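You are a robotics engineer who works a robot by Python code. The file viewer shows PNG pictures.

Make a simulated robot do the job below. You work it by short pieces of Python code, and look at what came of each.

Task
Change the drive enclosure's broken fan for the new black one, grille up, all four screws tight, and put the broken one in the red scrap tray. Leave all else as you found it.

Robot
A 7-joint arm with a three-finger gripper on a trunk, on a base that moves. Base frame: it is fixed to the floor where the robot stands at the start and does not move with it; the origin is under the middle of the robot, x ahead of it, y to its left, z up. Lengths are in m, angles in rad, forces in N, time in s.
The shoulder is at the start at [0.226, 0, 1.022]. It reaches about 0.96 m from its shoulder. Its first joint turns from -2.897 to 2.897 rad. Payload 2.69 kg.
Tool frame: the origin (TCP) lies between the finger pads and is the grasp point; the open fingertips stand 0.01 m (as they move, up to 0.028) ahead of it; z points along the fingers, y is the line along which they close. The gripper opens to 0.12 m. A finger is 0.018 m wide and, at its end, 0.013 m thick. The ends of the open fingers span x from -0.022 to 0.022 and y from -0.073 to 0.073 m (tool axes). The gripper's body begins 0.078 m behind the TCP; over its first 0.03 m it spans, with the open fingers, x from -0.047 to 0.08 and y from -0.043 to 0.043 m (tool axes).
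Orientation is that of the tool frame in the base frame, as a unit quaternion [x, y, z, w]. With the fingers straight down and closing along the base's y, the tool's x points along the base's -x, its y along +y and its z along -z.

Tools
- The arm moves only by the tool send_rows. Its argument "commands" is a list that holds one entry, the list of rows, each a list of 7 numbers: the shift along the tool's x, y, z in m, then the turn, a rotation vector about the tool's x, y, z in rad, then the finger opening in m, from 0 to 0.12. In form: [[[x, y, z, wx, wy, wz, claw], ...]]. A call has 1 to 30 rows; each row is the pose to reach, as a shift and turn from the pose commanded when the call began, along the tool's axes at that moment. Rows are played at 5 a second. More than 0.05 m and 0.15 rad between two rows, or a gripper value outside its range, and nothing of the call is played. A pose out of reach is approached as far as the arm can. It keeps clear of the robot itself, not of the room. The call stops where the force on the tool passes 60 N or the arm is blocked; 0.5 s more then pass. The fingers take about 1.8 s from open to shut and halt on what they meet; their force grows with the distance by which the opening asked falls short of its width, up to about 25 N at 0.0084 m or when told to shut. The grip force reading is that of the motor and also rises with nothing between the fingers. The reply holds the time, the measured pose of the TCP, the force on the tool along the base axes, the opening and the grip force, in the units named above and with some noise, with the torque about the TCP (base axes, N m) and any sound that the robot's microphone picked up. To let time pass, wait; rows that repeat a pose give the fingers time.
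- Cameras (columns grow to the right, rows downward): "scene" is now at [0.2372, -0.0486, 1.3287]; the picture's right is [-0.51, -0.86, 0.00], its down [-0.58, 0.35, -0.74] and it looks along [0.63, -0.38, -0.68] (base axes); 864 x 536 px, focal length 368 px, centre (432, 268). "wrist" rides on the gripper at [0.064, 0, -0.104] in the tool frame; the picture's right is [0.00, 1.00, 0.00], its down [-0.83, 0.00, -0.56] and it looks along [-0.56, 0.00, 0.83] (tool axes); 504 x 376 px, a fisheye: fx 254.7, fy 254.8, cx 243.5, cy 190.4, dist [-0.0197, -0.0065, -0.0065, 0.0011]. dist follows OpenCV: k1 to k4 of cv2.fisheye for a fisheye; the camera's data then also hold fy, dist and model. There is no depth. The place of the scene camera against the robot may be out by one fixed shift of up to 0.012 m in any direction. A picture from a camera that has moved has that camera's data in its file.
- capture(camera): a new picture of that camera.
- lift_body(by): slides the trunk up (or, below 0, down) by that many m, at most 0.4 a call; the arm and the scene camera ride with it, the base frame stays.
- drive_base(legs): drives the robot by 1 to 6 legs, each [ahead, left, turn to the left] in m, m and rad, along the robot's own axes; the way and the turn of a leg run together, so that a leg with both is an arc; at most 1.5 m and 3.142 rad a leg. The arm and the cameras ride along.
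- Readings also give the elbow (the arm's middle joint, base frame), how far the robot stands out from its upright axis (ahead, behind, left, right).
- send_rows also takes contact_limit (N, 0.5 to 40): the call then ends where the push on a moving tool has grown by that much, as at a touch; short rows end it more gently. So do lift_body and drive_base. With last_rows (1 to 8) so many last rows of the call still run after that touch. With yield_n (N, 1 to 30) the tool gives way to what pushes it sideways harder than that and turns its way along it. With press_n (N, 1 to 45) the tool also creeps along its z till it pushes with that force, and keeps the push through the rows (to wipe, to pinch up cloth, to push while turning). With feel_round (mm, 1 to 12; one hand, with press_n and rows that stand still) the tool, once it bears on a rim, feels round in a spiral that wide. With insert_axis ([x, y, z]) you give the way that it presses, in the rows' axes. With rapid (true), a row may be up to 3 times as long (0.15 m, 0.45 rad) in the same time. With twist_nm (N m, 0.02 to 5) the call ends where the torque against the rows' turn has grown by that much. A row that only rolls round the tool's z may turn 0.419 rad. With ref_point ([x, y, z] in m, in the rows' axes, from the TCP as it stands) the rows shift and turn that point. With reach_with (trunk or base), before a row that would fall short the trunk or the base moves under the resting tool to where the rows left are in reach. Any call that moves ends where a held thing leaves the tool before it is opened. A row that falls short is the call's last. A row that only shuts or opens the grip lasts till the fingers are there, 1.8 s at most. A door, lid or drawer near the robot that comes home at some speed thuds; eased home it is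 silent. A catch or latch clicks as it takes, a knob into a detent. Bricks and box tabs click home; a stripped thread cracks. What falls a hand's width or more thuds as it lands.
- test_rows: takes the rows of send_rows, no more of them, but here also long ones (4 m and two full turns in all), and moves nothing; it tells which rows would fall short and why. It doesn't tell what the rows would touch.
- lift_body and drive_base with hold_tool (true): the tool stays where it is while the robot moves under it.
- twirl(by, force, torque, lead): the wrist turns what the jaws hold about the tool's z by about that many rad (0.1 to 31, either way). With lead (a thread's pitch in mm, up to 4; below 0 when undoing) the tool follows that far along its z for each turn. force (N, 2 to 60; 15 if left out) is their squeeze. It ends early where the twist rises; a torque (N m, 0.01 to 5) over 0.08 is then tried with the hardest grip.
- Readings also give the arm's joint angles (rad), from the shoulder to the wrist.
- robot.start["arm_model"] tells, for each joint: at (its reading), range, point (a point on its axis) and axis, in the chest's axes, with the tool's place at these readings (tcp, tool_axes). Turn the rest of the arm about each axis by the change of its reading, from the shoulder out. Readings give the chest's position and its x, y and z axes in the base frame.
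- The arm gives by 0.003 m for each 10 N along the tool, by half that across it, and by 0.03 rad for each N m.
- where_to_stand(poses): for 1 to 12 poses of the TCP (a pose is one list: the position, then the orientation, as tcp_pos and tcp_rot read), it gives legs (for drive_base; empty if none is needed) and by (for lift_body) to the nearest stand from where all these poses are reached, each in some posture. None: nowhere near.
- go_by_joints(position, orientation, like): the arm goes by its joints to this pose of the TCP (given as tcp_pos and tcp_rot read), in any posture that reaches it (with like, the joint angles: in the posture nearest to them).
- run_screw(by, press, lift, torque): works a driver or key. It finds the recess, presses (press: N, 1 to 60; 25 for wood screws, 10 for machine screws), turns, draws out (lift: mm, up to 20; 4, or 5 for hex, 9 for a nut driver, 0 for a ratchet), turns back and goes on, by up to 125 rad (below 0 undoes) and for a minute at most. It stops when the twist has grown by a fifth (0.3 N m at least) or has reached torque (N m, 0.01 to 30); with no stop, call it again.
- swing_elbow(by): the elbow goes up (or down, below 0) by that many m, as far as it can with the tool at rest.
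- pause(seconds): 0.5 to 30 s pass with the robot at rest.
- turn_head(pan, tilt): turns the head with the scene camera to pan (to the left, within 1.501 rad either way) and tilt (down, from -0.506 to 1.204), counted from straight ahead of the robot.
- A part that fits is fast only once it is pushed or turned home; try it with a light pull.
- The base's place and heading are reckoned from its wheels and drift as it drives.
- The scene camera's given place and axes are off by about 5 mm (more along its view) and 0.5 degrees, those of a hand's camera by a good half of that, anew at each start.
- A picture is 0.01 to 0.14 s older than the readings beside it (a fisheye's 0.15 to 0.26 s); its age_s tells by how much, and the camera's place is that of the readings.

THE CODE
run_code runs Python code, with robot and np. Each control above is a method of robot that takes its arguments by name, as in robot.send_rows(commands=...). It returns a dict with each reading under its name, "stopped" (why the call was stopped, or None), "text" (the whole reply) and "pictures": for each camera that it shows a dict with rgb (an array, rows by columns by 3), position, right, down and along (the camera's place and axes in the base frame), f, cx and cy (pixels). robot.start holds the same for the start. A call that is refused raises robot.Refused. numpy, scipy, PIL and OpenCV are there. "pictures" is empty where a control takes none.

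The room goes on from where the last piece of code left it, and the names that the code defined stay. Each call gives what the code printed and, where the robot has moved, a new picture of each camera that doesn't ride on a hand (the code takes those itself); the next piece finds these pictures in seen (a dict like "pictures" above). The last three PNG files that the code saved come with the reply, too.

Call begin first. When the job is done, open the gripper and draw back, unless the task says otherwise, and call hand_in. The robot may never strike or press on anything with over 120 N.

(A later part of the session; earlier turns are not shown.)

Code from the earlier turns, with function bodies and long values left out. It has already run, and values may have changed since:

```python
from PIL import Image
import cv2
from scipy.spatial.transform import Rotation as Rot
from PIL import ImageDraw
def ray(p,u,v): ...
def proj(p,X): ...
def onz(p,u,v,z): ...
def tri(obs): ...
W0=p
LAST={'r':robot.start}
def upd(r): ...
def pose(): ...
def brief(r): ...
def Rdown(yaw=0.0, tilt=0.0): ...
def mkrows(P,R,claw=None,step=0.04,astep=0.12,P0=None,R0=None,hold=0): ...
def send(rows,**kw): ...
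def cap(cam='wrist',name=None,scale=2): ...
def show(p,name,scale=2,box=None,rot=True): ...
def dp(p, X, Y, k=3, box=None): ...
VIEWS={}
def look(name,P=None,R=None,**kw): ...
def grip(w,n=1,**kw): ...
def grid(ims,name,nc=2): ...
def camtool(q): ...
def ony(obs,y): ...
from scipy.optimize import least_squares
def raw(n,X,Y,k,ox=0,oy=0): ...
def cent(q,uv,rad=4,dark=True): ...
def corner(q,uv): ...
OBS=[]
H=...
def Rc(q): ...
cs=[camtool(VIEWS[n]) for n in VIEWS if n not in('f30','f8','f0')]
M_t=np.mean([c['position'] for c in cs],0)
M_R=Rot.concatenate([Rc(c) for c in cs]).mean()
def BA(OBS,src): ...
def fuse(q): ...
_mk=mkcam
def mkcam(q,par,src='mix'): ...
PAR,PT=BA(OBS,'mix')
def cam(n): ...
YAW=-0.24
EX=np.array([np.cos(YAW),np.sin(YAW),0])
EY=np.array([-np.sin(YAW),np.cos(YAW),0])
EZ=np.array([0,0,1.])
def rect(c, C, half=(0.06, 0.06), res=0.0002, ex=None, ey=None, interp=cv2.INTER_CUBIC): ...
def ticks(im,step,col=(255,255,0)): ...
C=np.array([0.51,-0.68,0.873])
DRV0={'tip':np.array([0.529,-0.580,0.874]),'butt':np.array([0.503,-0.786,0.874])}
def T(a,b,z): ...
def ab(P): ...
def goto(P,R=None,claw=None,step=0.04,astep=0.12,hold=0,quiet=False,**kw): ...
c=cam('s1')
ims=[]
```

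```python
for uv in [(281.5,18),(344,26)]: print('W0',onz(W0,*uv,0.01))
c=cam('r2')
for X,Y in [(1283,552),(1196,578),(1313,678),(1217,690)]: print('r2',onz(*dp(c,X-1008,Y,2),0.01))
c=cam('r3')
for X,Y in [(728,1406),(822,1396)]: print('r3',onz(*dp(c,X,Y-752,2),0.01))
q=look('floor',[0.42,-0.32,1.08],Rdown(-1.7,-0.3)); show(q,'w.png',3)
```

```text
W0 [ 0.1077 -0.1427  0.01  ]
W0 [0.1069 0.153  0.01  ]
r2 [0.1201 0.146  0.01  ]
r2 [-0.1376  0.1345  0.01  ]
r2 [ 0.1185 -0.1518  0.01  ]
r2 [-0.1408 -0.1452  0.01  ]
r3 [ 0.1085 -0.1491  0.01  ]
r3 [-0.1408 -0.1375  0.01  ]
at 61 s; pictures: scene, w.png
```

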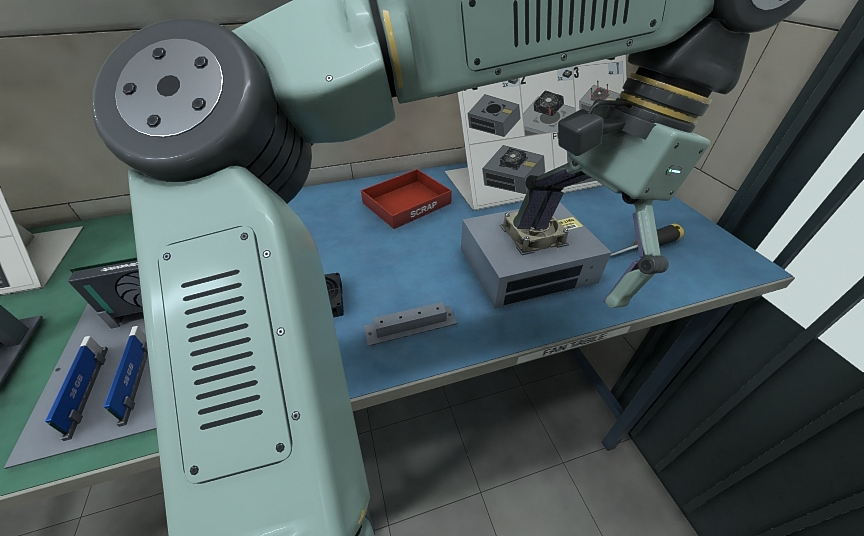

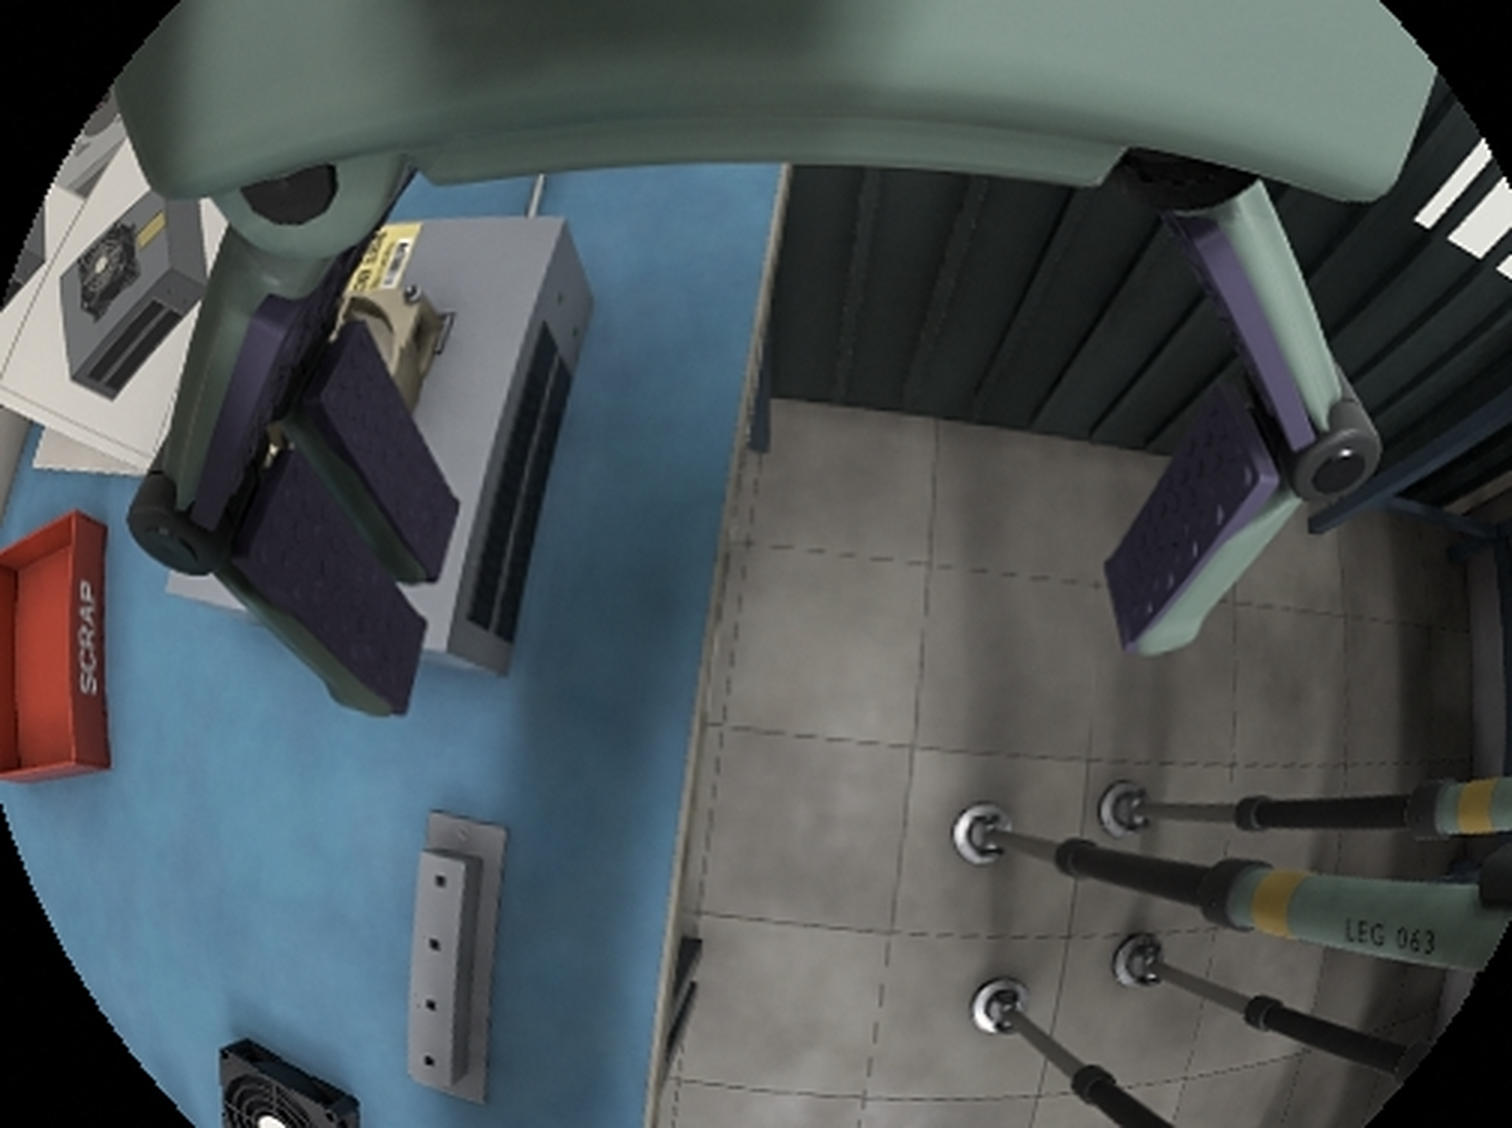

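```python
goto([0.50,-0.25,1.08],Rdown(0))
r=upd(robot.drive_base(legs=[[-0.03,-0.12,-0.238]])); brief(r); print(r['robot x, y, heading'],r['chest position'])
r=upd(robot.lift_body(by=0.013)); brief(r); print(r['trunk travel left (down, up)'])
upd(robot.turn_head(pan=-0.3,tilt=0.8))
def Rfrom(z,x):
    z=np.array(z,float);z/=np.linalg.norm(z);x=np.array(x,float);x=x-z*(x@z);x/=np.linalg.norm(x)
    return Rot.from_matrix(np.stack([x,np.cross(z,x),z],1))
def test(P,R,via=None):
    p0,r0=pose()
    d=r0.inv().apply(np.array(P)-p0); w=(r0.inv()*R).as_rotvec()
    t=robot.test_rows(commands=[[[*map(float,d),*map(float,w),0.05]]])['text']; print(ab(np.array(P)),t)
test(T(0.67,-0.594,0.887),Rdown(YAW+np.pi/2+0.11))
test(T(0.67,-0.594,0.887),Rdown(YAW-np.pi/2+0.11))
test(T(0.575,-0.376,0.95),Rfrom(EX,EZ))
test(T(0.575,-0.236,0.95),Rfrom(EX,EZ))
test(T(0.63,-0.18,0.95),Rfrom(-EY,EZ))
for z in [1.12,1.15,1.18]:
    test(T(0.716,-0.342,z),Rdown(YAW)); test(T(0.644,-0.27,z),Rdown(YAW))
```

```text
time:64.9 | tcp_pos:[0.4992, -0.2511, 1.0805] | tcp_rot:[0.004, 1.0, -0.002, 0.001] | force:[0.0, -0.5, 0.2] | moment:[0.02, -0.01, 0.0] | opening:0.1196 | grasp_force:0.0 | joint angles:[-0.401, 2.056, 1.061, 1.913, 0.923, 1.822, 1.424] | elbow:[0.5251, 0.0942, 1.2067] | stopped:None
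   >> joints allow a turn about the tool's z of: [1.571, -4.363]
   miss 0.0014 0.009
time:66.7 | tcp_pos:[0.3789, -0.4828, 1.0794] | tcp_rot:[0.128, 0.992, -0.001, 0.001] | force:[-0.4, -0.6, 1.0] | moment:[0.01, 0.0, 0.02] | opening:0.1196 | grasp_force:0.0 | joint angles:[-0.401, 2.058, 1.063, 1.911, 0.925, 1.822, 1.424] | elbow:[0.4874, -0.1539, 1.2042] | stopped:None
[-0.0404, -0.1166, -0.252] [0.0787, -0.1459, 1.0209]
time:67.5 | tcp_pos:[0.3778, -0.4817, 1.0933] | tcp_rot:[0.128, 0.992, -0.001, 0.0] | force:[-0.6, -0.5, 0.1] | moment:[0.01, 0.02, 0.05] | opening:0.1196 | grasp_force:0.0 | joint angles:[-0.401, 2.059, 1.061, 1.908, 0.922, 1.824, 1.426] | elbow:[0.4866, -0.154, 1.2178] | stopped:None
[-0.612, 0.001]
[ 0.67  -0.594  0.887] every row is in reach
[ 0.67  -0.594  0.887] would fall short: row 1 (row 1: joint 7 at its end (1 is at the shoulder); short by 0.044 m and 0.175 rad; another posture of the arm reaches the last pose; with reach_with the robot looks for a place from which the rows are in reach)
[ 0.575 -0.376  0.95 ] would fall short: row 1 (row 1: joint 2, 6 at its end (1 is at the shoulder); short by 0.14 m and 2.583 rad; another posture of the arm reaches the last pose; with reach_with the robot looks for a place from which the rows are in reach)
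[ 0.575 -0.236  0.95 ] would fall short: row 1 (row 1: joint 2, 6 at its end (1 is at the shoulder); short by 0.18 m and 2.566 rad; the last pose is in reach with the trunk moved by -0.3 m; with reach_with the robot looks for a place from which the rows are in reach)
[ 0.63 -0.18  0.95] every row is in reach
[ 0.716 -0.342  1.12 ] every row is in reach
[ 0.644 -0.27   1.12 ] every row is in reach
[ 0.716 -0.342  1.15 ] every row is in reach
[ 0.644 -0.27   1.15 ] every row is in reach
[ 0.716 -0.342  1.18 ] would fall short: row 1 (row 1: joint 2, 6 at its end (1 is at the shoulder); short by 0.01 m and 0.0 rad; no clear posture reaches the last pose from here; it does with the base 0.1 m ahead and 0.0 to the left; it does with the tool turned by [-0.262, 0.07, 0.0] rad about the base axes; with reach_with the robot looks for a place from which the rows are in reach)
[ 0.644 -0.27   1.18 ] every row is in reach
at 69 s; pictures: scene
```

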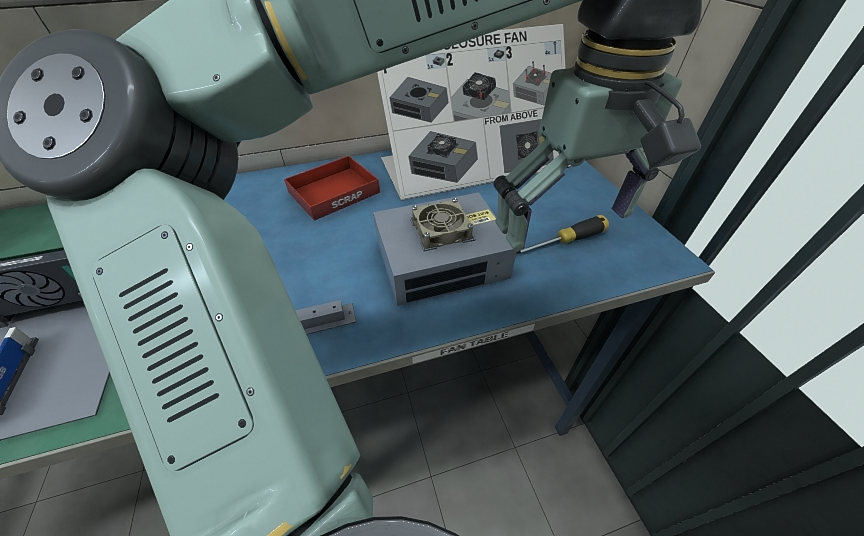

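```python
FC=T(0.683,-0.306,0.959)
look('g1',FC+[0,0,0.05],Rdown(YAW))
look('g2',FC+[0,0,0.05],Rdown(YAW+np.pi/2))
look('g3',FC+[0,0,0.05],Rdown(YAW+np.pi*0.9)); brief(LAST['r'])
goto(FC+[0,0,0.07],Rdown(YAW+np.pi/2),quiet=True)
goto(T(0.613,-0.066,1.03),Rdown(YAW+np.pi/2),quiet=True)
look('g4',T(0.613,-0.066,0.98),Rdown(YAW+np.pi/2))
look('g5',T(0.613,-0.066,0.96),Rdown(YAW))
FC2=FC+[0,0,0.003]
grid([ticks(rect(cam(n),FC2,(0.05,0.05),0.000125),80) for n in ['g1','g2','g3']]+[ticks(rect(cam('g5'),T(0.613,-0.066,0.884),(0.06,0.06),0.00015),67)],'w.png')
```

```text
time:78.0 | tcp_pos:[0.5907, -0.4592, 1.0102] | tcp_rot:[0.962, -0.274, 0.0, -0.001] | force:[0.8, 0.4, 0.3] | moment:[0.01, -0.02, -0.01] | opening:0.1196 | grasp_force:0.1 | joint angles:[-0.532, 1.998, 1.421, 1.621, 1.136, 1.688, -0.843] | elbow:[0.4995, -0.1148, 1.1887] | stopped:None
   >> mean force: [-0.23, -0.09, 0.23]
at 88 s; pictures: scene, w.png
```

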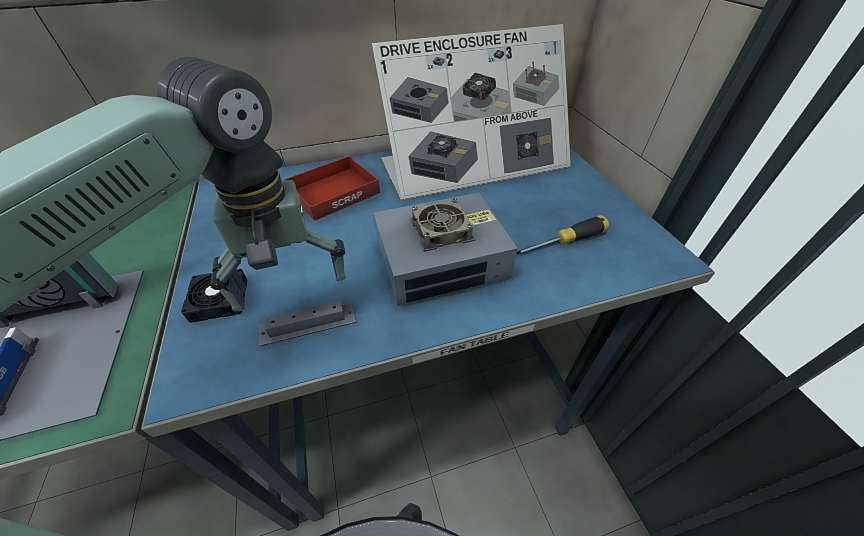

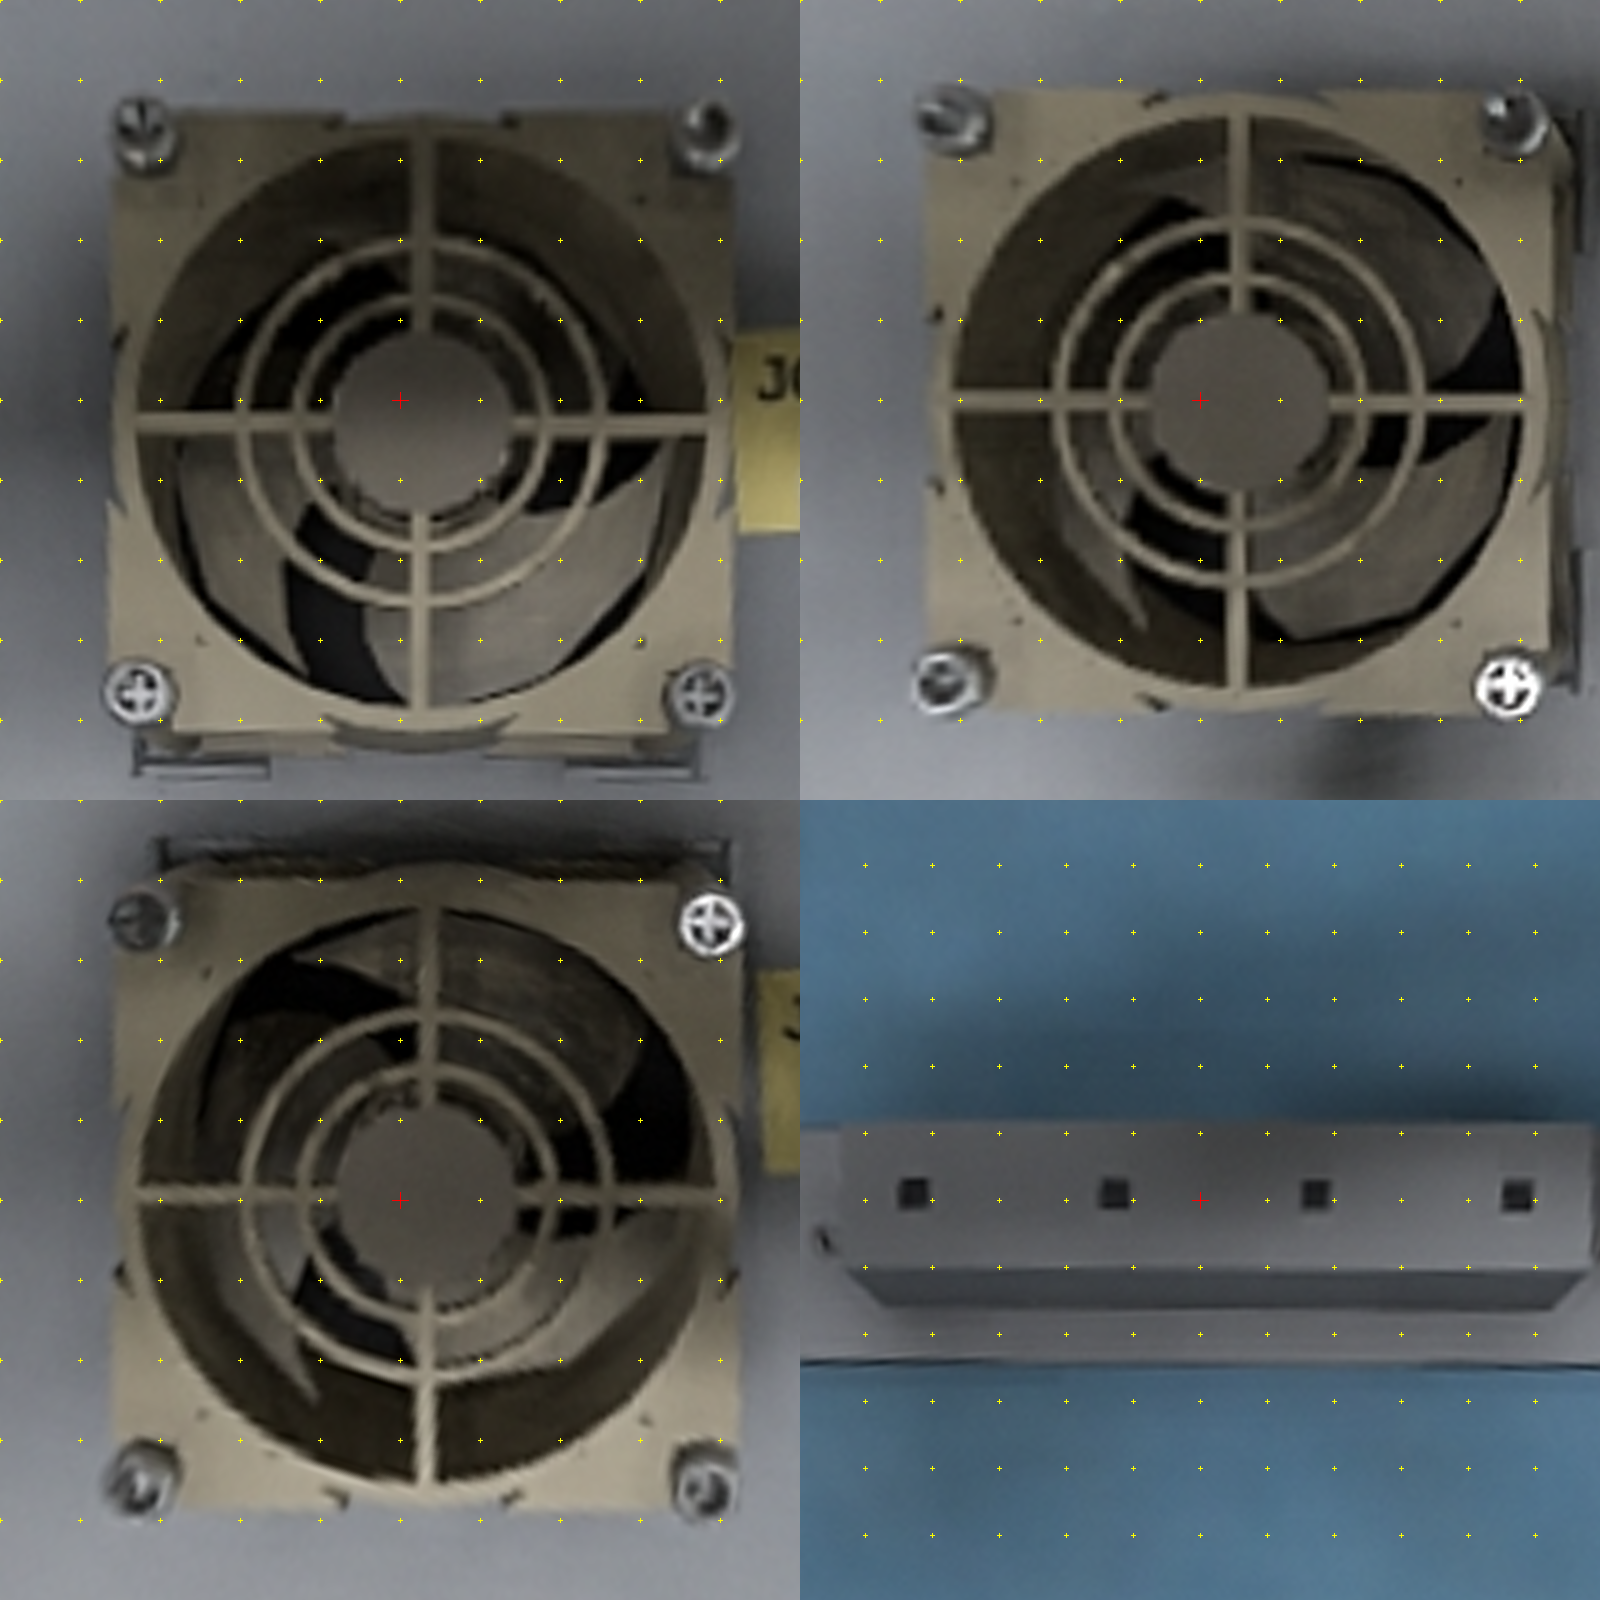

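```python
picks={'g1':((0,0),dict(gB=(422,242),gL=(243,423),gR=(600,425),gF=(420,602),sBL=(143,127),sBR=(708,129),sFL=(138,692),sFR=(701,694))),
'g2':((800,0),dict(gB=(1240,222),gL=(1060,401),gR=(1418,402),gF=(1238,581),sBL=(946,118),sBR=(1512,122),sFL=(943,683),sFR=(1508,686))),
'g3':((0,800),dict(gB=(429,1014),gL=(247,1194),gR=(606,1196),gF=(427,1375),sBL=(142,922),sBR=(712,924),sFL=(137,1490),sFR=(706,1491)))}
OBS2=[]
for n,(o,d) in picks.items():
    c=cam(n); im=rect(c,FC2,(0.05,0.05),0.000125)
    for k,(X,Y) in d.items(): OBS2.append((n,k,proj(c,im.tow(X-o[0],Y-o[1]))))
for n,rad in [('g4',5),('g5',5)]:
    c=cam(n)
    for i in range(4):
        OBS2.append((n,'n%d'%i,cent(c,proj(c,PT['h%d'%i]+T(0.001,-0.002,0)),rad)))
OBSA=[o for o in OBS if not(o[0]=='d' and o[1]=='BR')]+OBS2
PAR,PT2=BA(OBSA,'mix')
for k,v in PT2.items(): print(k,ab(v))
```

```text
mix rms 0.36773782200901434 par [ 0.0003 -0.0013  0.005  -0.0009 -0.009  -0.0062] sd [0.0003 0.0005 0.0007 0.0012 0.0013 0.0008]
   a [-0.4891 -0.2292] [0.291  0.3218]
   b [ 0.1749 -0.0018] [0.1796 0.3014]
   c [-0.186   0.1934] [0.1395 0.2853]
   d [-0.1821 -0.4478] [0.0052 0.3374]
   g1 [-0.3222  0.1693] [0.1784 0.0607]
   g2 [0.7832 0.1574] [0.1829 0.1144]
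   g3 [-0.2824 -0.413 ] [0.1851 0.1539]
   g4 [ 0.1388 -0.1856] [0.0178 0.0121]
   g5 [0.1627 0.1404] [0.0242 0.0145]
   r1 [-0.0213 -0.0256] [0.1425 0.1559]
   r2 [ 0.1006 -0.0423] [0.201  0.1131]
   r3 [0.2627 0.2433] [0.5601 0.1933]
   r4 [ 0.262  -0.0198] [0.1506 0.1326]
BL [ 0.7641 -0.2062  0.9323]
BR [ 0.7614 -0.4051  0.937 ]
FL [ 0.6032 -0.2061  0.933 ]
FR [ 0.6041 -0.4069  0.9334]
gB [ 0.7054 -0.3091  0.9574]
gF [ 0.659  -0.3088  0.9573]
gL [ 0.6821 -0.2857  0.9572]
gR [ 0.682  -0.332   0.9571]
h0 [ 0.6134 -0.0209  0.8834]
h1 [ 0.6136 -0.0511  0.8834]
h2 [ 0.6136 -0.0812  0.8837]
h3 [ 0.6135 -0.1113  0.8839]
hub [0.7086 0.0707 0.8824]
n0 [ 0.6148 -0.0222  0.8817]
n1 [ 0.6146 -0.0528  0.8825]
n2 [ 0.6143 -0.0831  0.8832]
n3 [ 0.614  -0.1135  0.8836]
sBL [ 0.7178 -0.2736  0.9611]
sBR [ 0.7176 -0.345   0.9613]
sFL [ 0.6467 -0.273   0.961 ]
sFR [ 0.6465 -0.3442  0.9607]
at 88 s; pictures: none, as the robot has not moved
```

```python
for w in [0.034,0.008]:
    goto(T(0.70,-0.10,0.96),Rdown(YAW),claw=w,quiet=True); grip(w,1)
    goto(T(0.70,-0.10,0.897),Rdown(YAW),hold=2,quiet=True)
    r=goto(T(0.70,-0.10,0.878),Rdown(YAW),step=0.001,contact_limit=2.5)
    r=upd(robot.pause(seconds=0.6)); print(w,ab(pose()[0]),r['mean force'])
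    q=look('touch%d'%(w*1000)); print(ab(fuse(q)[0]))
goto(T(0.70,-0.10,0.96),Rdown(YAW),quiet=True)
```

```text
time:92.8 | tcp_pos:[0.6543, -0.2636, 0.8882] | tcp_rot:[0.121, 0.993, 0.0, 0.001] | force:[-1.2, -0.6, 0.0] | moment:[0.0, -0.01, -0.01] | opening:0.0338 | grasp_force:0.1 | joint angles:[-0.99, 1.751, 1.482, 1.827, 1.377, 1.607, 2.285] | elbow:[0.4596, 0.0414, 1.1032] | stopped:stopped in row 11: the force on the tool changed by as much as was asked; the commanded pose now lies on the row's line, as far along as the tool got
   >> joints allow a turn about the tool's z of: [0.698, -5.411]
   miss 0.0104 0.003
0.034 [ 0.6982 -0.1005  0.8882] [-0.08, -0.01, 0.02]
[ 0.6987 -0.1003  0.8883]
time:99.9 | tcp_pos:[0.656, -0.2637, 0.8877] | tcp_rot:[0.119, 0.993, -0.001, -0.001] | force:[0.2, -0.2, 0.7] | moment:[-0.01, -0.04, 0.01] | opening:0.0081 | grasp_force:0.0 | joint angles:[-0.984, 1.747, 1.484, 1.819, 1.375, 1.614, 2.285] | elbow:[0.4609, 0.0382, 1.1034] | stopped:stopped in row 15: the force on the tool changed by as much as was asked; the commanded pose now lies on the row's line, as far along as the tool got
   >> joints allow a turn about the tool's z of: [0.698, -5.411]
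   miss 0.0097 0.003
0.008 [ 0.6999 -0.1002  0.8877] [0.05, 0.27, -0.14]
[ 0.6997 -0.1     0.887 ]
at 102 s; pictures: scene
```

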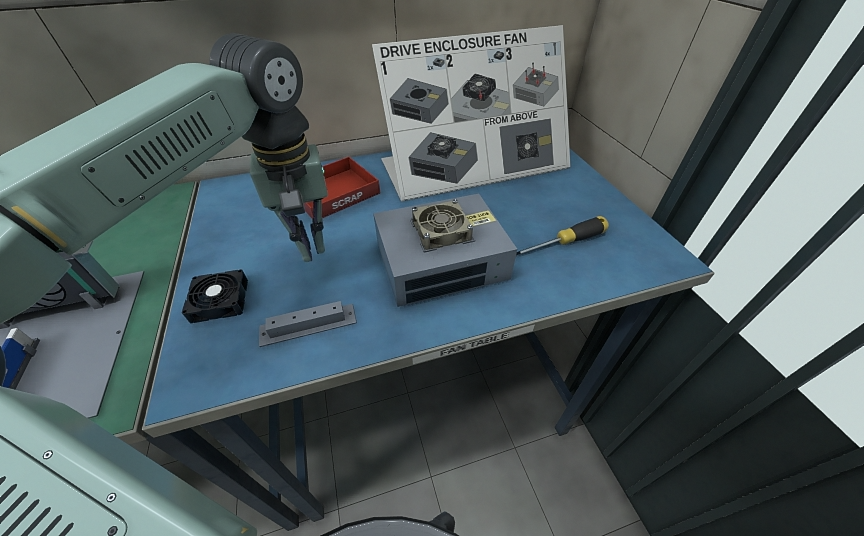

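```python
ZT=0.8585
goto(T(0.66,-0.15,1.06),Rdown(YAW+0.5),claw=0.07,quiet=True)
goto(T(0.66,-0.58,1.05),Rdown(YAW+np.pi/2+0.11),quiet=True)
look('d1',T(0.668,-0.585,0.96),Rdown(YAW+np.pi/2+0.11)); brief(LAST['r'])
grip(0.12)
look('d2',T(0.66,-0.55,0.97),Rdown(YAW+0.11)); brief(LAST['r'])
C=T(0.665,-0.55,ZT+0.016)
grid([ticks(rect(cam(n),C,(0.04,0.15),0.0002),50) for n in ['d1','d2']],'w2.png',1)
```

```text
time:107.5 | tcp_pos:[0.5091, -0.7283, 0.9587] | tcp_rot:[-0.66, 0.751, -0.002, -0.002] | force:[0.2, 0.8, -0.1] | moment:[0.02, 0.0, 0.01] | opening:0.0703 | grasp_force:0.1 | joint angles:[0.272, 1.894, 1.662, 0.991, 1.25, 1.669, 0.187] | elbow:[0.4556, -0.3722, 1.147] | stopped:None
   >> mean force: [-0.35, 0.04, 0.0]
time:112.3 | tcp_pos:[0.509, -0.6901, 0.9709] | tcp_rot:[0.063, 0.998, 0.0, -0.001] | force:[-0.4, 0.0, -0.1] | moment:[0.0, 0.0, 0.02] | opening:0.1195 | grasp_force:0.0 | joint angles:[0.141, 1.861, 1.518, 1.166, 1.319, 1.728, 1.682] | elbow:[0.482, -0.3346, 1.1414] | stopped:None
   >> mean force: [0.06, -0.14, 0.26]
at 112 s; pictures: scene, w2.png
```

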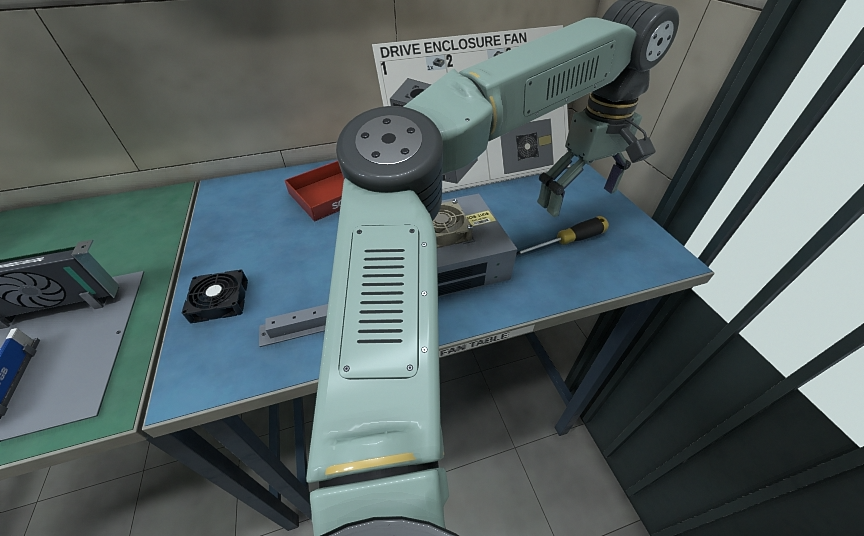

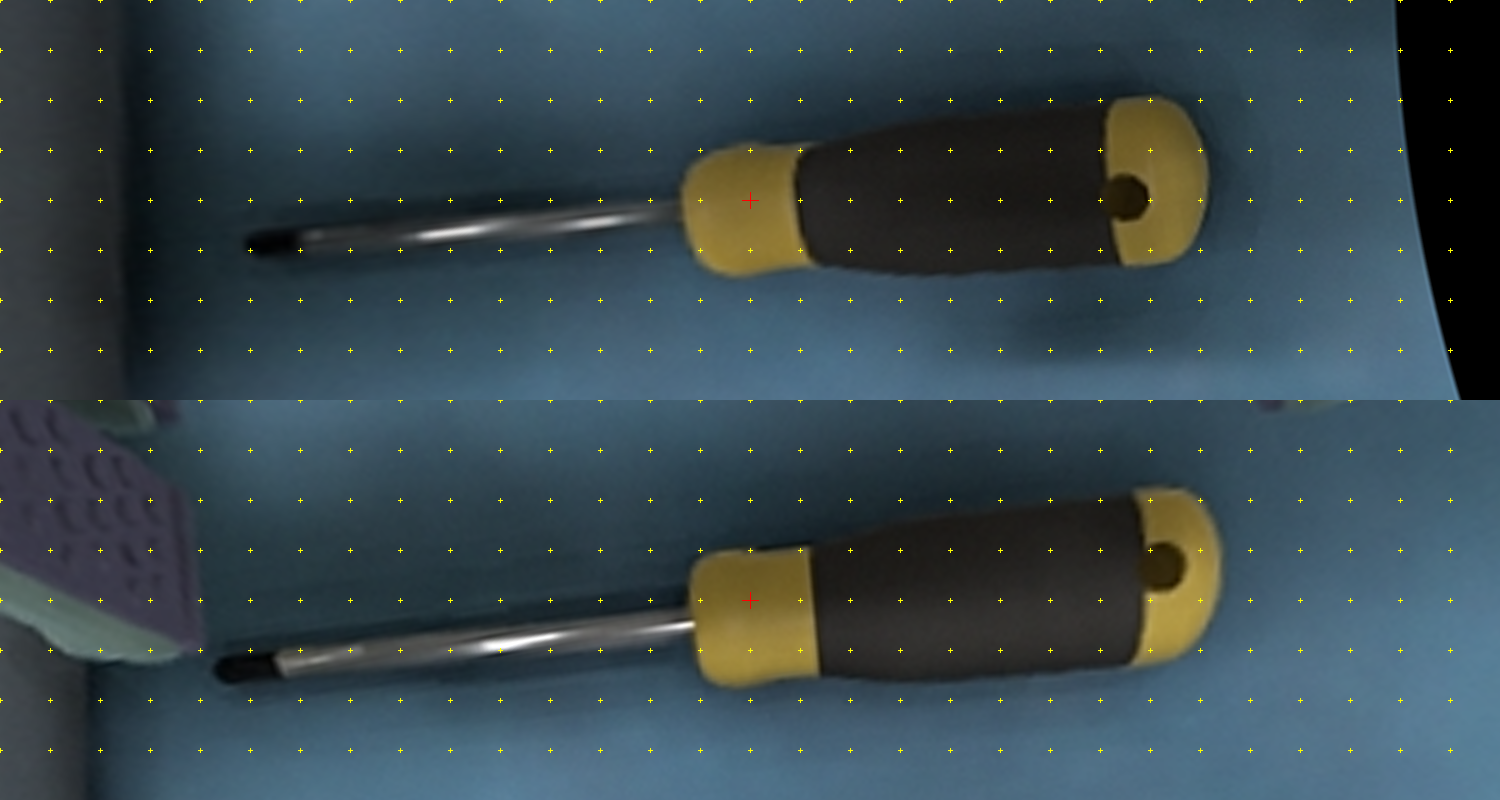

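```python
def rpick(n,C,half,res,X,Y,**kw):
    c=cam(n); im=rect(c,C,half,res,**kw); return (c,*proj(c,im.tow(X,Y)))
for nm,a,b in [('tip',(246,245),(215,271)),('black end',(301,241),(279,265)),('butt',(1209,172),(1222,167)),('collar',(740,209),(735,217)),('mid',(1000,192),(1010,194))]:
    X,e=tri([rpick('d1',C,(0.04,0.15),0.0002,*a),rpick('d2',C,(0.04,0.15),0.0002,*b)]); print(nm,ab(X),e)
    if nm=='tip': tip=X
    if nm=='butt': butt=X
print(np.linalg.norm(tip-butt))
```

```text
tip [ 0.6546 -0.4353  0.8615] [0.0002 0.0002]
black end [ 0.6555 -0.45    0.864 ] [0.0005 0.0005]
butt [ 0.6703 -0.6422  0.8787] [0.0004 0.0004]
collar [ 0.6628 -0.5467  0.8717] [0.0003 0.0003]
mid [ 0.6661 -0.6011  0.8766] [0.0008 0.0008]
0.20823711782395324
at 112 s; pictures: none, as the robot has not moved
```

```python
DRV0={'tip':tip.copy(),'butt':butt.copy()}
u=(tip-butt)/np.linalg.norm(tip-butt)
G0=butt+0.045*u; G0[2]=0.8905
yaw0=np.arctan2(u[1],u[0]); print(yaw0-YAW,ab(G0))
RG0=Rdown(yaw0)
grip(0.06)
goto(G0+[0,0,0.07],RG0,hold=1,quiet=True)
goto(G0+[0,0,0.025],RG0,hold=2,quiet=True)
goto(G0,RG0,step=0.005,hold=1,contact_limit=5)
r=grip(0.036); brief(r)
r=grip(0.02,2); brief(r)
q=look('p0')
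goto(G0+[0,0,0.04],RG0,step=0.01,hold=2)
q=look('p1'); brief(LAST['r']); show(q,'w.png',2)
```

```text
1.6465337711273544 [ 0.6669 -0.5975  0.8905]
time:119.1 | tcp_pos:[0.5056, -0.7375, 0.8916] | tcp_rot:[-0.647, 0.762, -0.003, 0.001] | force:[-0.6, -0.4, 0.5] | moment:[0.04, -0.01, 0.0] | opening:0.0594 | grasp_force:0.1 | joint angles:[0.279, 1.798, 1.693, 1.028, 1.319, 1.583, 0.188] | elbow:[0.4623, -0.382, 1.1104] | stopped:None
   >> joints allow a turn about the tool's z of: [2.793, -3.316]
   miss 0.0018 0.006
time:119.9 | tcp_pos:[0.5056, -0.7375, 0.8916] | tcp_rot:[-0.647, 0.762, -0.003, 0.001] | force:[0.4, 0.3, -0.4] | moment:[-0.01, -0.01, 0.0] | opening:0.0357 | grasp_force:0.0 | joint angles:[0.278, 1.798, 1.693, 1.03, 1.319, 1.583, 0.188] | elbow:[0.4623, -0.382, 1.1104] | stopped:None
   >> mean force: [0.16, 0.16, 0.05]
   >> joints allow a turn about the tool's z of: [2.793, -3.316]
time:120.9 | tcp_pos:[0.5054, -0.7375, 0.8917] | tcp_rot:[-0.647, 0.762, -0.003, 0.001] | force:[-1.0, 0.9, 1.1] | moment:[0.01, -0.01, 0.01] | opening:0.0331 | grasp_force:24.7 | joint angles:[0.279, 1.798, 1.693, 1.028, 1.319, 1.583, 0.188] | elbow:[0.4623, -0.382, 1.1104] | stopped:None
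   >> mean force: [0.1, -0.32, 0.17]
   >> joints allow a turn about the tool's z of: [2.793, -3.316]
time:122.7 | tcp_pos:[0.5059, -0.7397, 0.9281] | tcp_rot:[-0.648, 0.762, 0.0, -0.002] | force:[-0.7, 0.5, -0.9] | moment:[-0.06, 0.01, 0.0] | opening:0.0331 | grasp_force:24.7 | joint angles:[0.302, 1.841, 1.669, 0.963, 1.292, 1.646, 0.22] | elbow:[0.4549, -0.3869, 1.1286] | stopped:None
   >> mean force: [0.48, -0.03, -0.43]
   >> joints allow a turn about the tool's z of: [2.793, -3.316]
   miss 0.0025 0.005
time:123.2 | tcp_pos:[0.506, -0.7396, 0.9284] | tcp_rot:[-0.648, 0.762, 0.0, -0.002] | force:[-0.8, -0.9, -0.1] | moment:[-0.06, 0.04, 0.02] | opening:0.0331 | grasp_force:24.8 | joint angles:[0.302, 1.841, 1.669, 0.965, 1.292, 1.646, 0.22] | elbow:[0.4549, -0.3869, 1.1286] | stopped:None
   >> mean force: [-0.01, -0.21, -0.97]
at 123 s; pictures: scene, w.png
```

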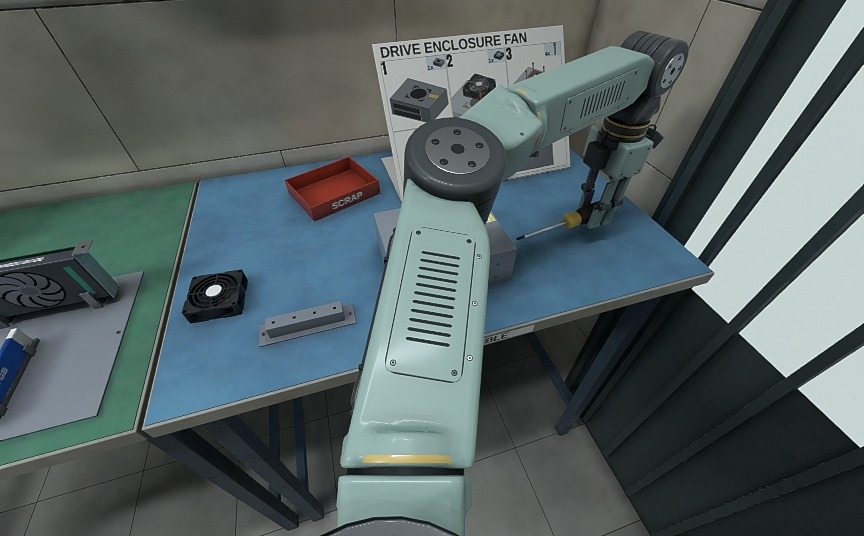

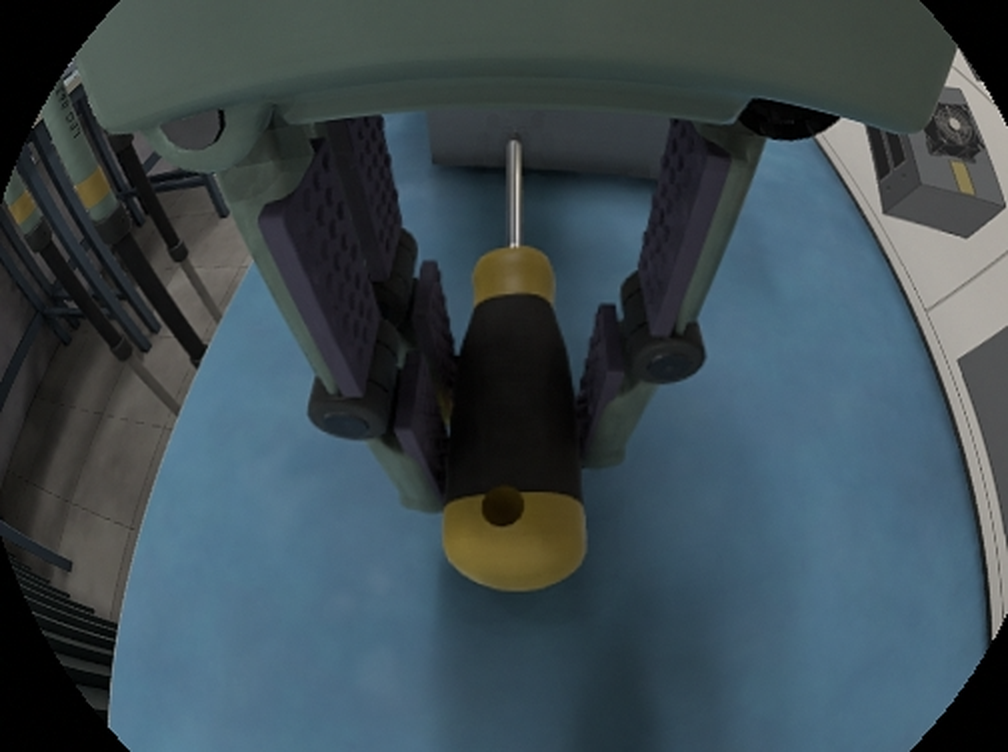

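```python
PG0=fuse(VIEWS['p0'])[0]
goto(PG0+[0,0,0.006],RG0,step=0.01,hold=2,quiet=True)
r=goto(PG0+[0,0,-0.0015],RG0,step=0.001,contact_limit=2)
grip(0.034); grip(0.042); 
q1=look('t1'); upd(robot.pause(seconds=3)); q2=look('t2')
grid([Image.fromarray(q['rgb']).rotate(180).crop((170,50,350,320)).resize((540,810),Image.LANCZOS) for q in [VIEWS['p0'],q1,q2]][0:3],'w.png',3)
Image.open('w.png').resize((1500,750)).save('w.png')
```

```text
time:126.7 | tcp_pos:[0.5058, -0.7371, 0.8914] | tcp_rot:[-0.644, 0.765, 0.0, 0.002] | force:[-0.2, -0.9, 1.2] | moment:[-0.02, 0.0, 0.01] | opening:0.0331 | grasp_force:24.7 | joint angles:[0.279, 1.798, 1.691, 1.03, 1.319, 1.588, 0.195] | elbow:[0.4625, -0.3797, 1.1116] | stopped:None
   >> joints allow a turn about the tool's z of: [2.793, -3.316]
   miss 0.0016 0.008
at 132 s; pictures: scene, w.png
```

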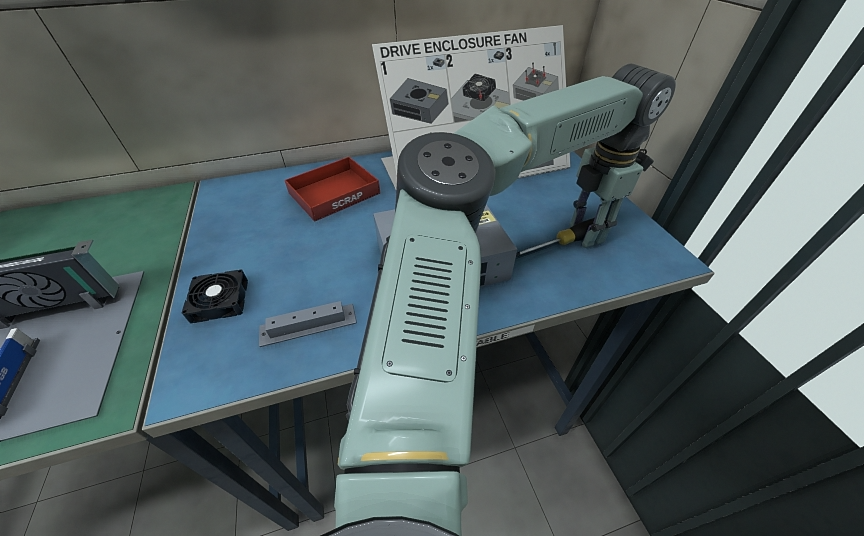

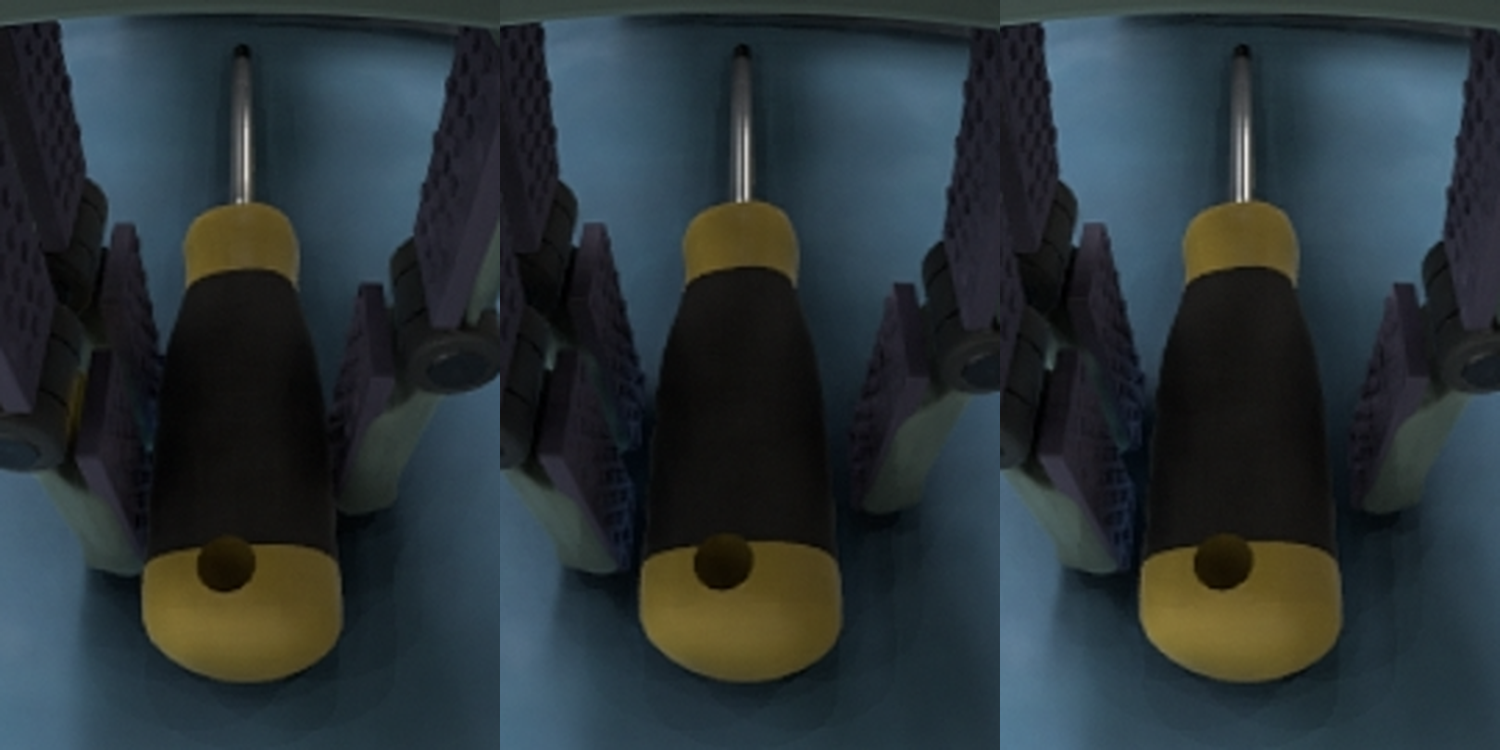

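```python
def ft(n=12):
    F=[];M=[]
    for i in range(n):
        r=upd(robot.pause(seconds=0.5)); F.append(r['mean force']); M.append(r['moment'])
    return np.mean(F,0),np.mean(M,0)
F0,M0=ft(20)
grip(0.02,2); q=look('p0'); PG0=fuse(q)[0]; print(ab(PG0),LAST['r']['opening'])
goto(T(0.667,-0.60,1.04),RG0,step=0.02,hold=2,quiet=True)
F1,M1=ft(20); print(F0,M0,F1,M1)
W=-(F1-F0)[2]; m=M1-M0
print('weight',W,'com ahead of grasp', np.cross(u,[0,0,-1])@m/W)
for yy in [np.pi,3*np.pi/2]:
    pass
rows=mkrows(T(0.60,-0.35,1.05),Rdown(YAW+np.pi)); print(robot.test_rows(commands=[rows])['text'])
```

```text
[ 0.6659 -0.5959  0.8897] 0.0332
[-0.008   0.0525  0.0265] [-0.005   0.0045  0.003 ] [-0.0235  0.055  -0.8295] [-0.0405  0.008   0.005 ]
weight 0.856 com ahead of grasp 0.04144121409180959
every row is in reach
at 156 s; pictures: scene
```

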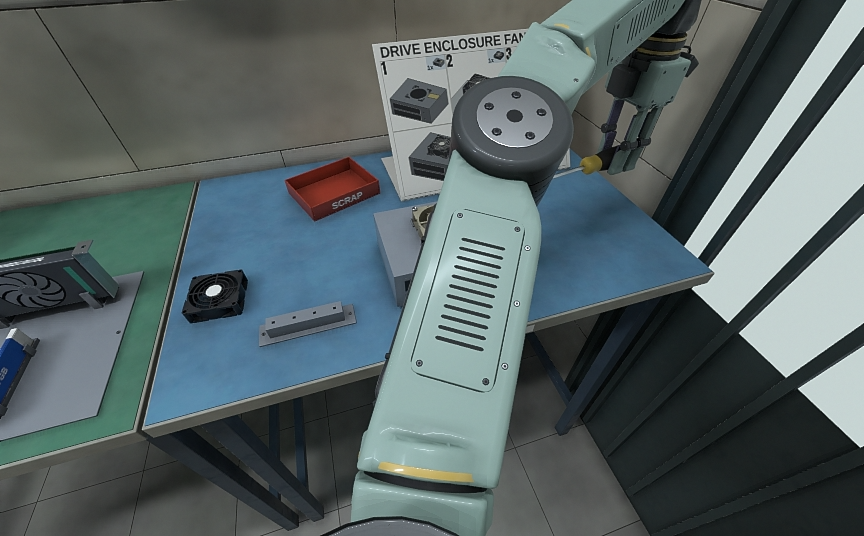

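```python
goto(T(0.61,-0.35,1.05),Rdown(YAW+np.pi),quiet=True)
RP=Rdown(YAW+3*np.pi/2)
goto(T(0.628,-0.196,1.04),RP,quiet=True)
q=look('e1',T(0.628,-0.196,0.995),RP,step=0.015); brief(LAST['r']); show(q,'w.png',2)
ticks(rect(cam(q),T(0.64,-0.25,0.9325),(0.06,0.12),0.0002),50).save('w2.png')
```

```text
time:164.2 | tcp_pos:[0.5623, -0.3403, 0.9947] | tcp_rot:[0.787, 0.617, -0.001, 0.001] | force:[0.2, 0.3, -0.7] | moment:[0.06, 0.0, 0.0] | opening:0.0332 | grasp_force:25.2 | joint angles:[-0.92, 2.011, 1.332, 1.939, 1.075, 1.616, -2.663] | elbow:[0.4486, 0.001, 1.1994] | stopped:None
   >> mean force: [-0.48, 0.2, -0.94]
at 164 s; pictures: scene, w.png, w2.png
```

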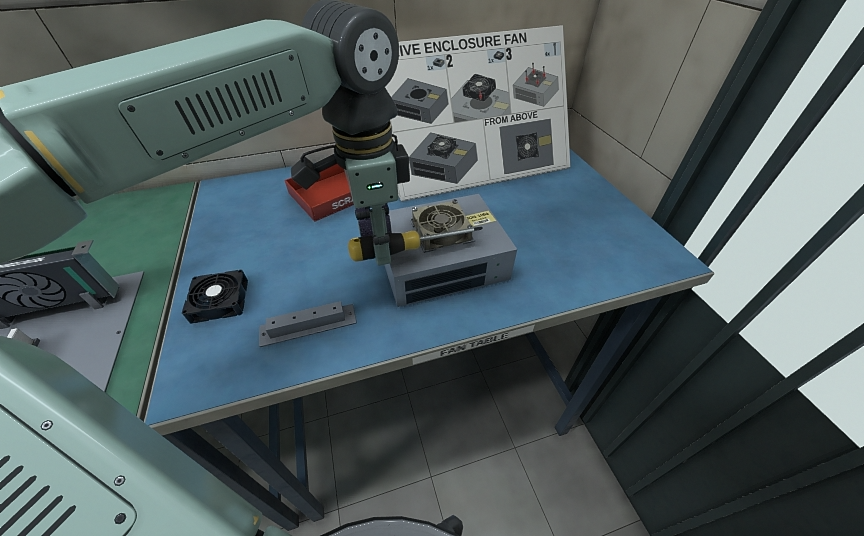

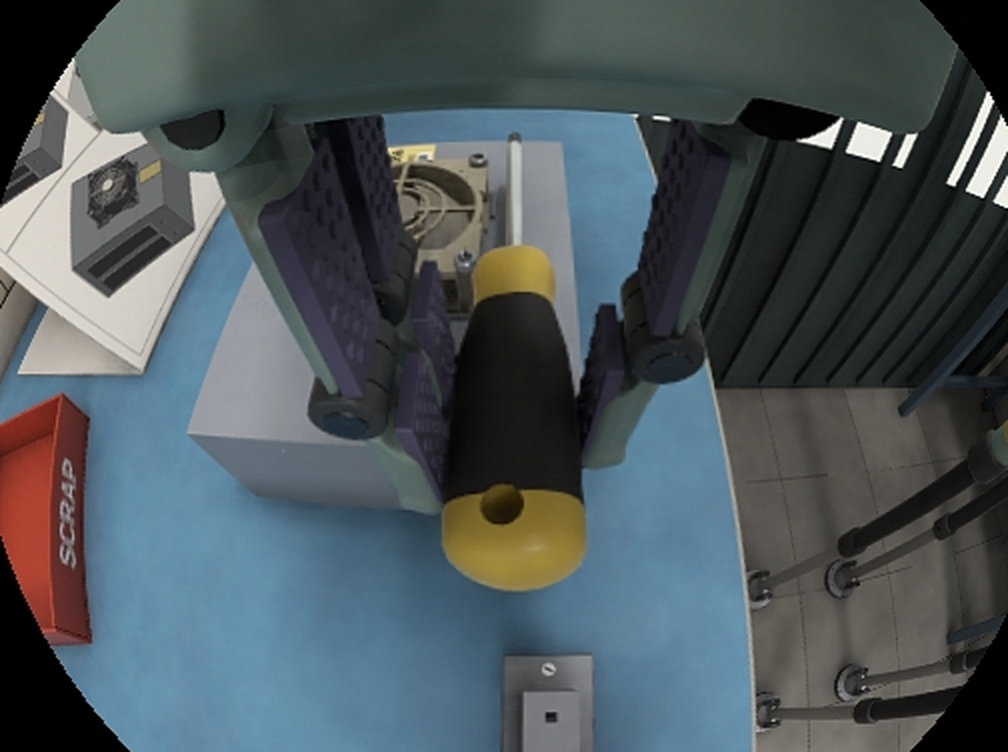

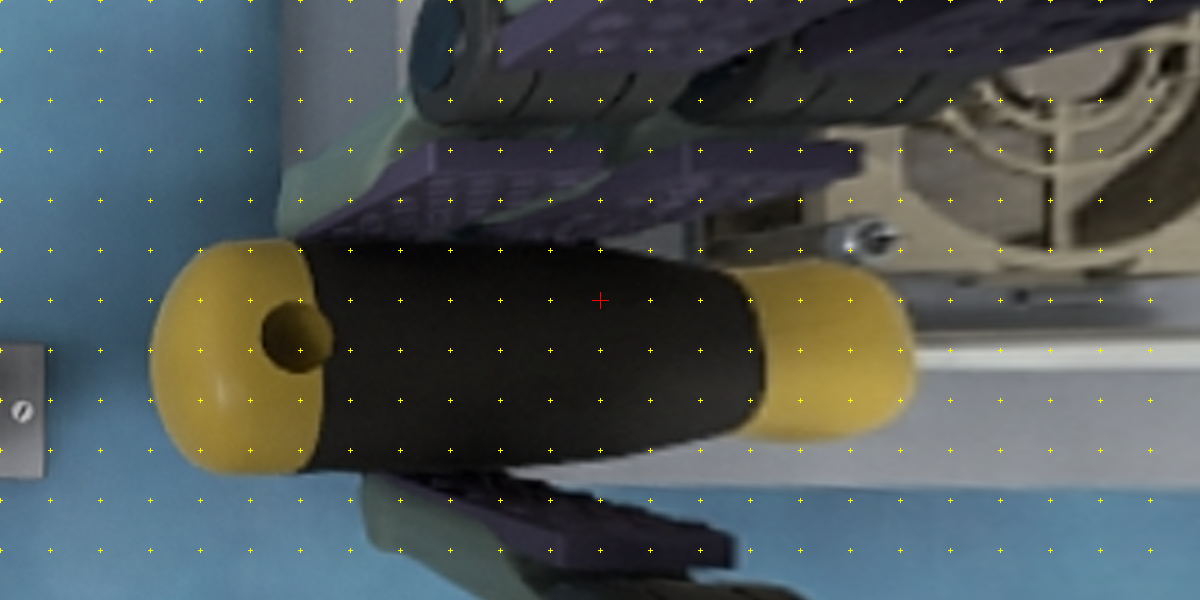

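```python
goto(T(0.628,-0.196,0.970),RP,step=0.008,hold=1,contact_limit=3,quiet=True)
r=goto(T(0.628,-0.196,0.9615),RP,step=0.001,contact_limit=2)
print(ft(2)[0]); q0=look('t0'); print(ab(fuse(q0)[0]))
```

```text
time:167.9 | tcp_pos:[0.5635, -0.3407, 0.9658] | tcp_rot:[0.787, 0.617, -0.001, 0.001] | force:[-0.8, -0.5, 0.3] | moment:[0.01, 0.0, 0.02] | opening:0.0332 | grasp_force:24.7 | joint angles:[-0.92, 1.983, 1.382, 1.981, 1.119, 1.566, -2.679] | elbow:[0.452, 0.0047, 1.1873] | stopped:stopped in row 8: the force on the tool changed by as much as was asked; the commanded pose now lies on the row's line, as far along as the tool got
   >> joints allow a turn about the tool's z of: [5.76, -0.349]
   miss 0.0044 0.003
[-0.15  -0.62   0.105]
[ 0.6281 -0.1966  0.9655]
at 169 s; pictures: scene
```

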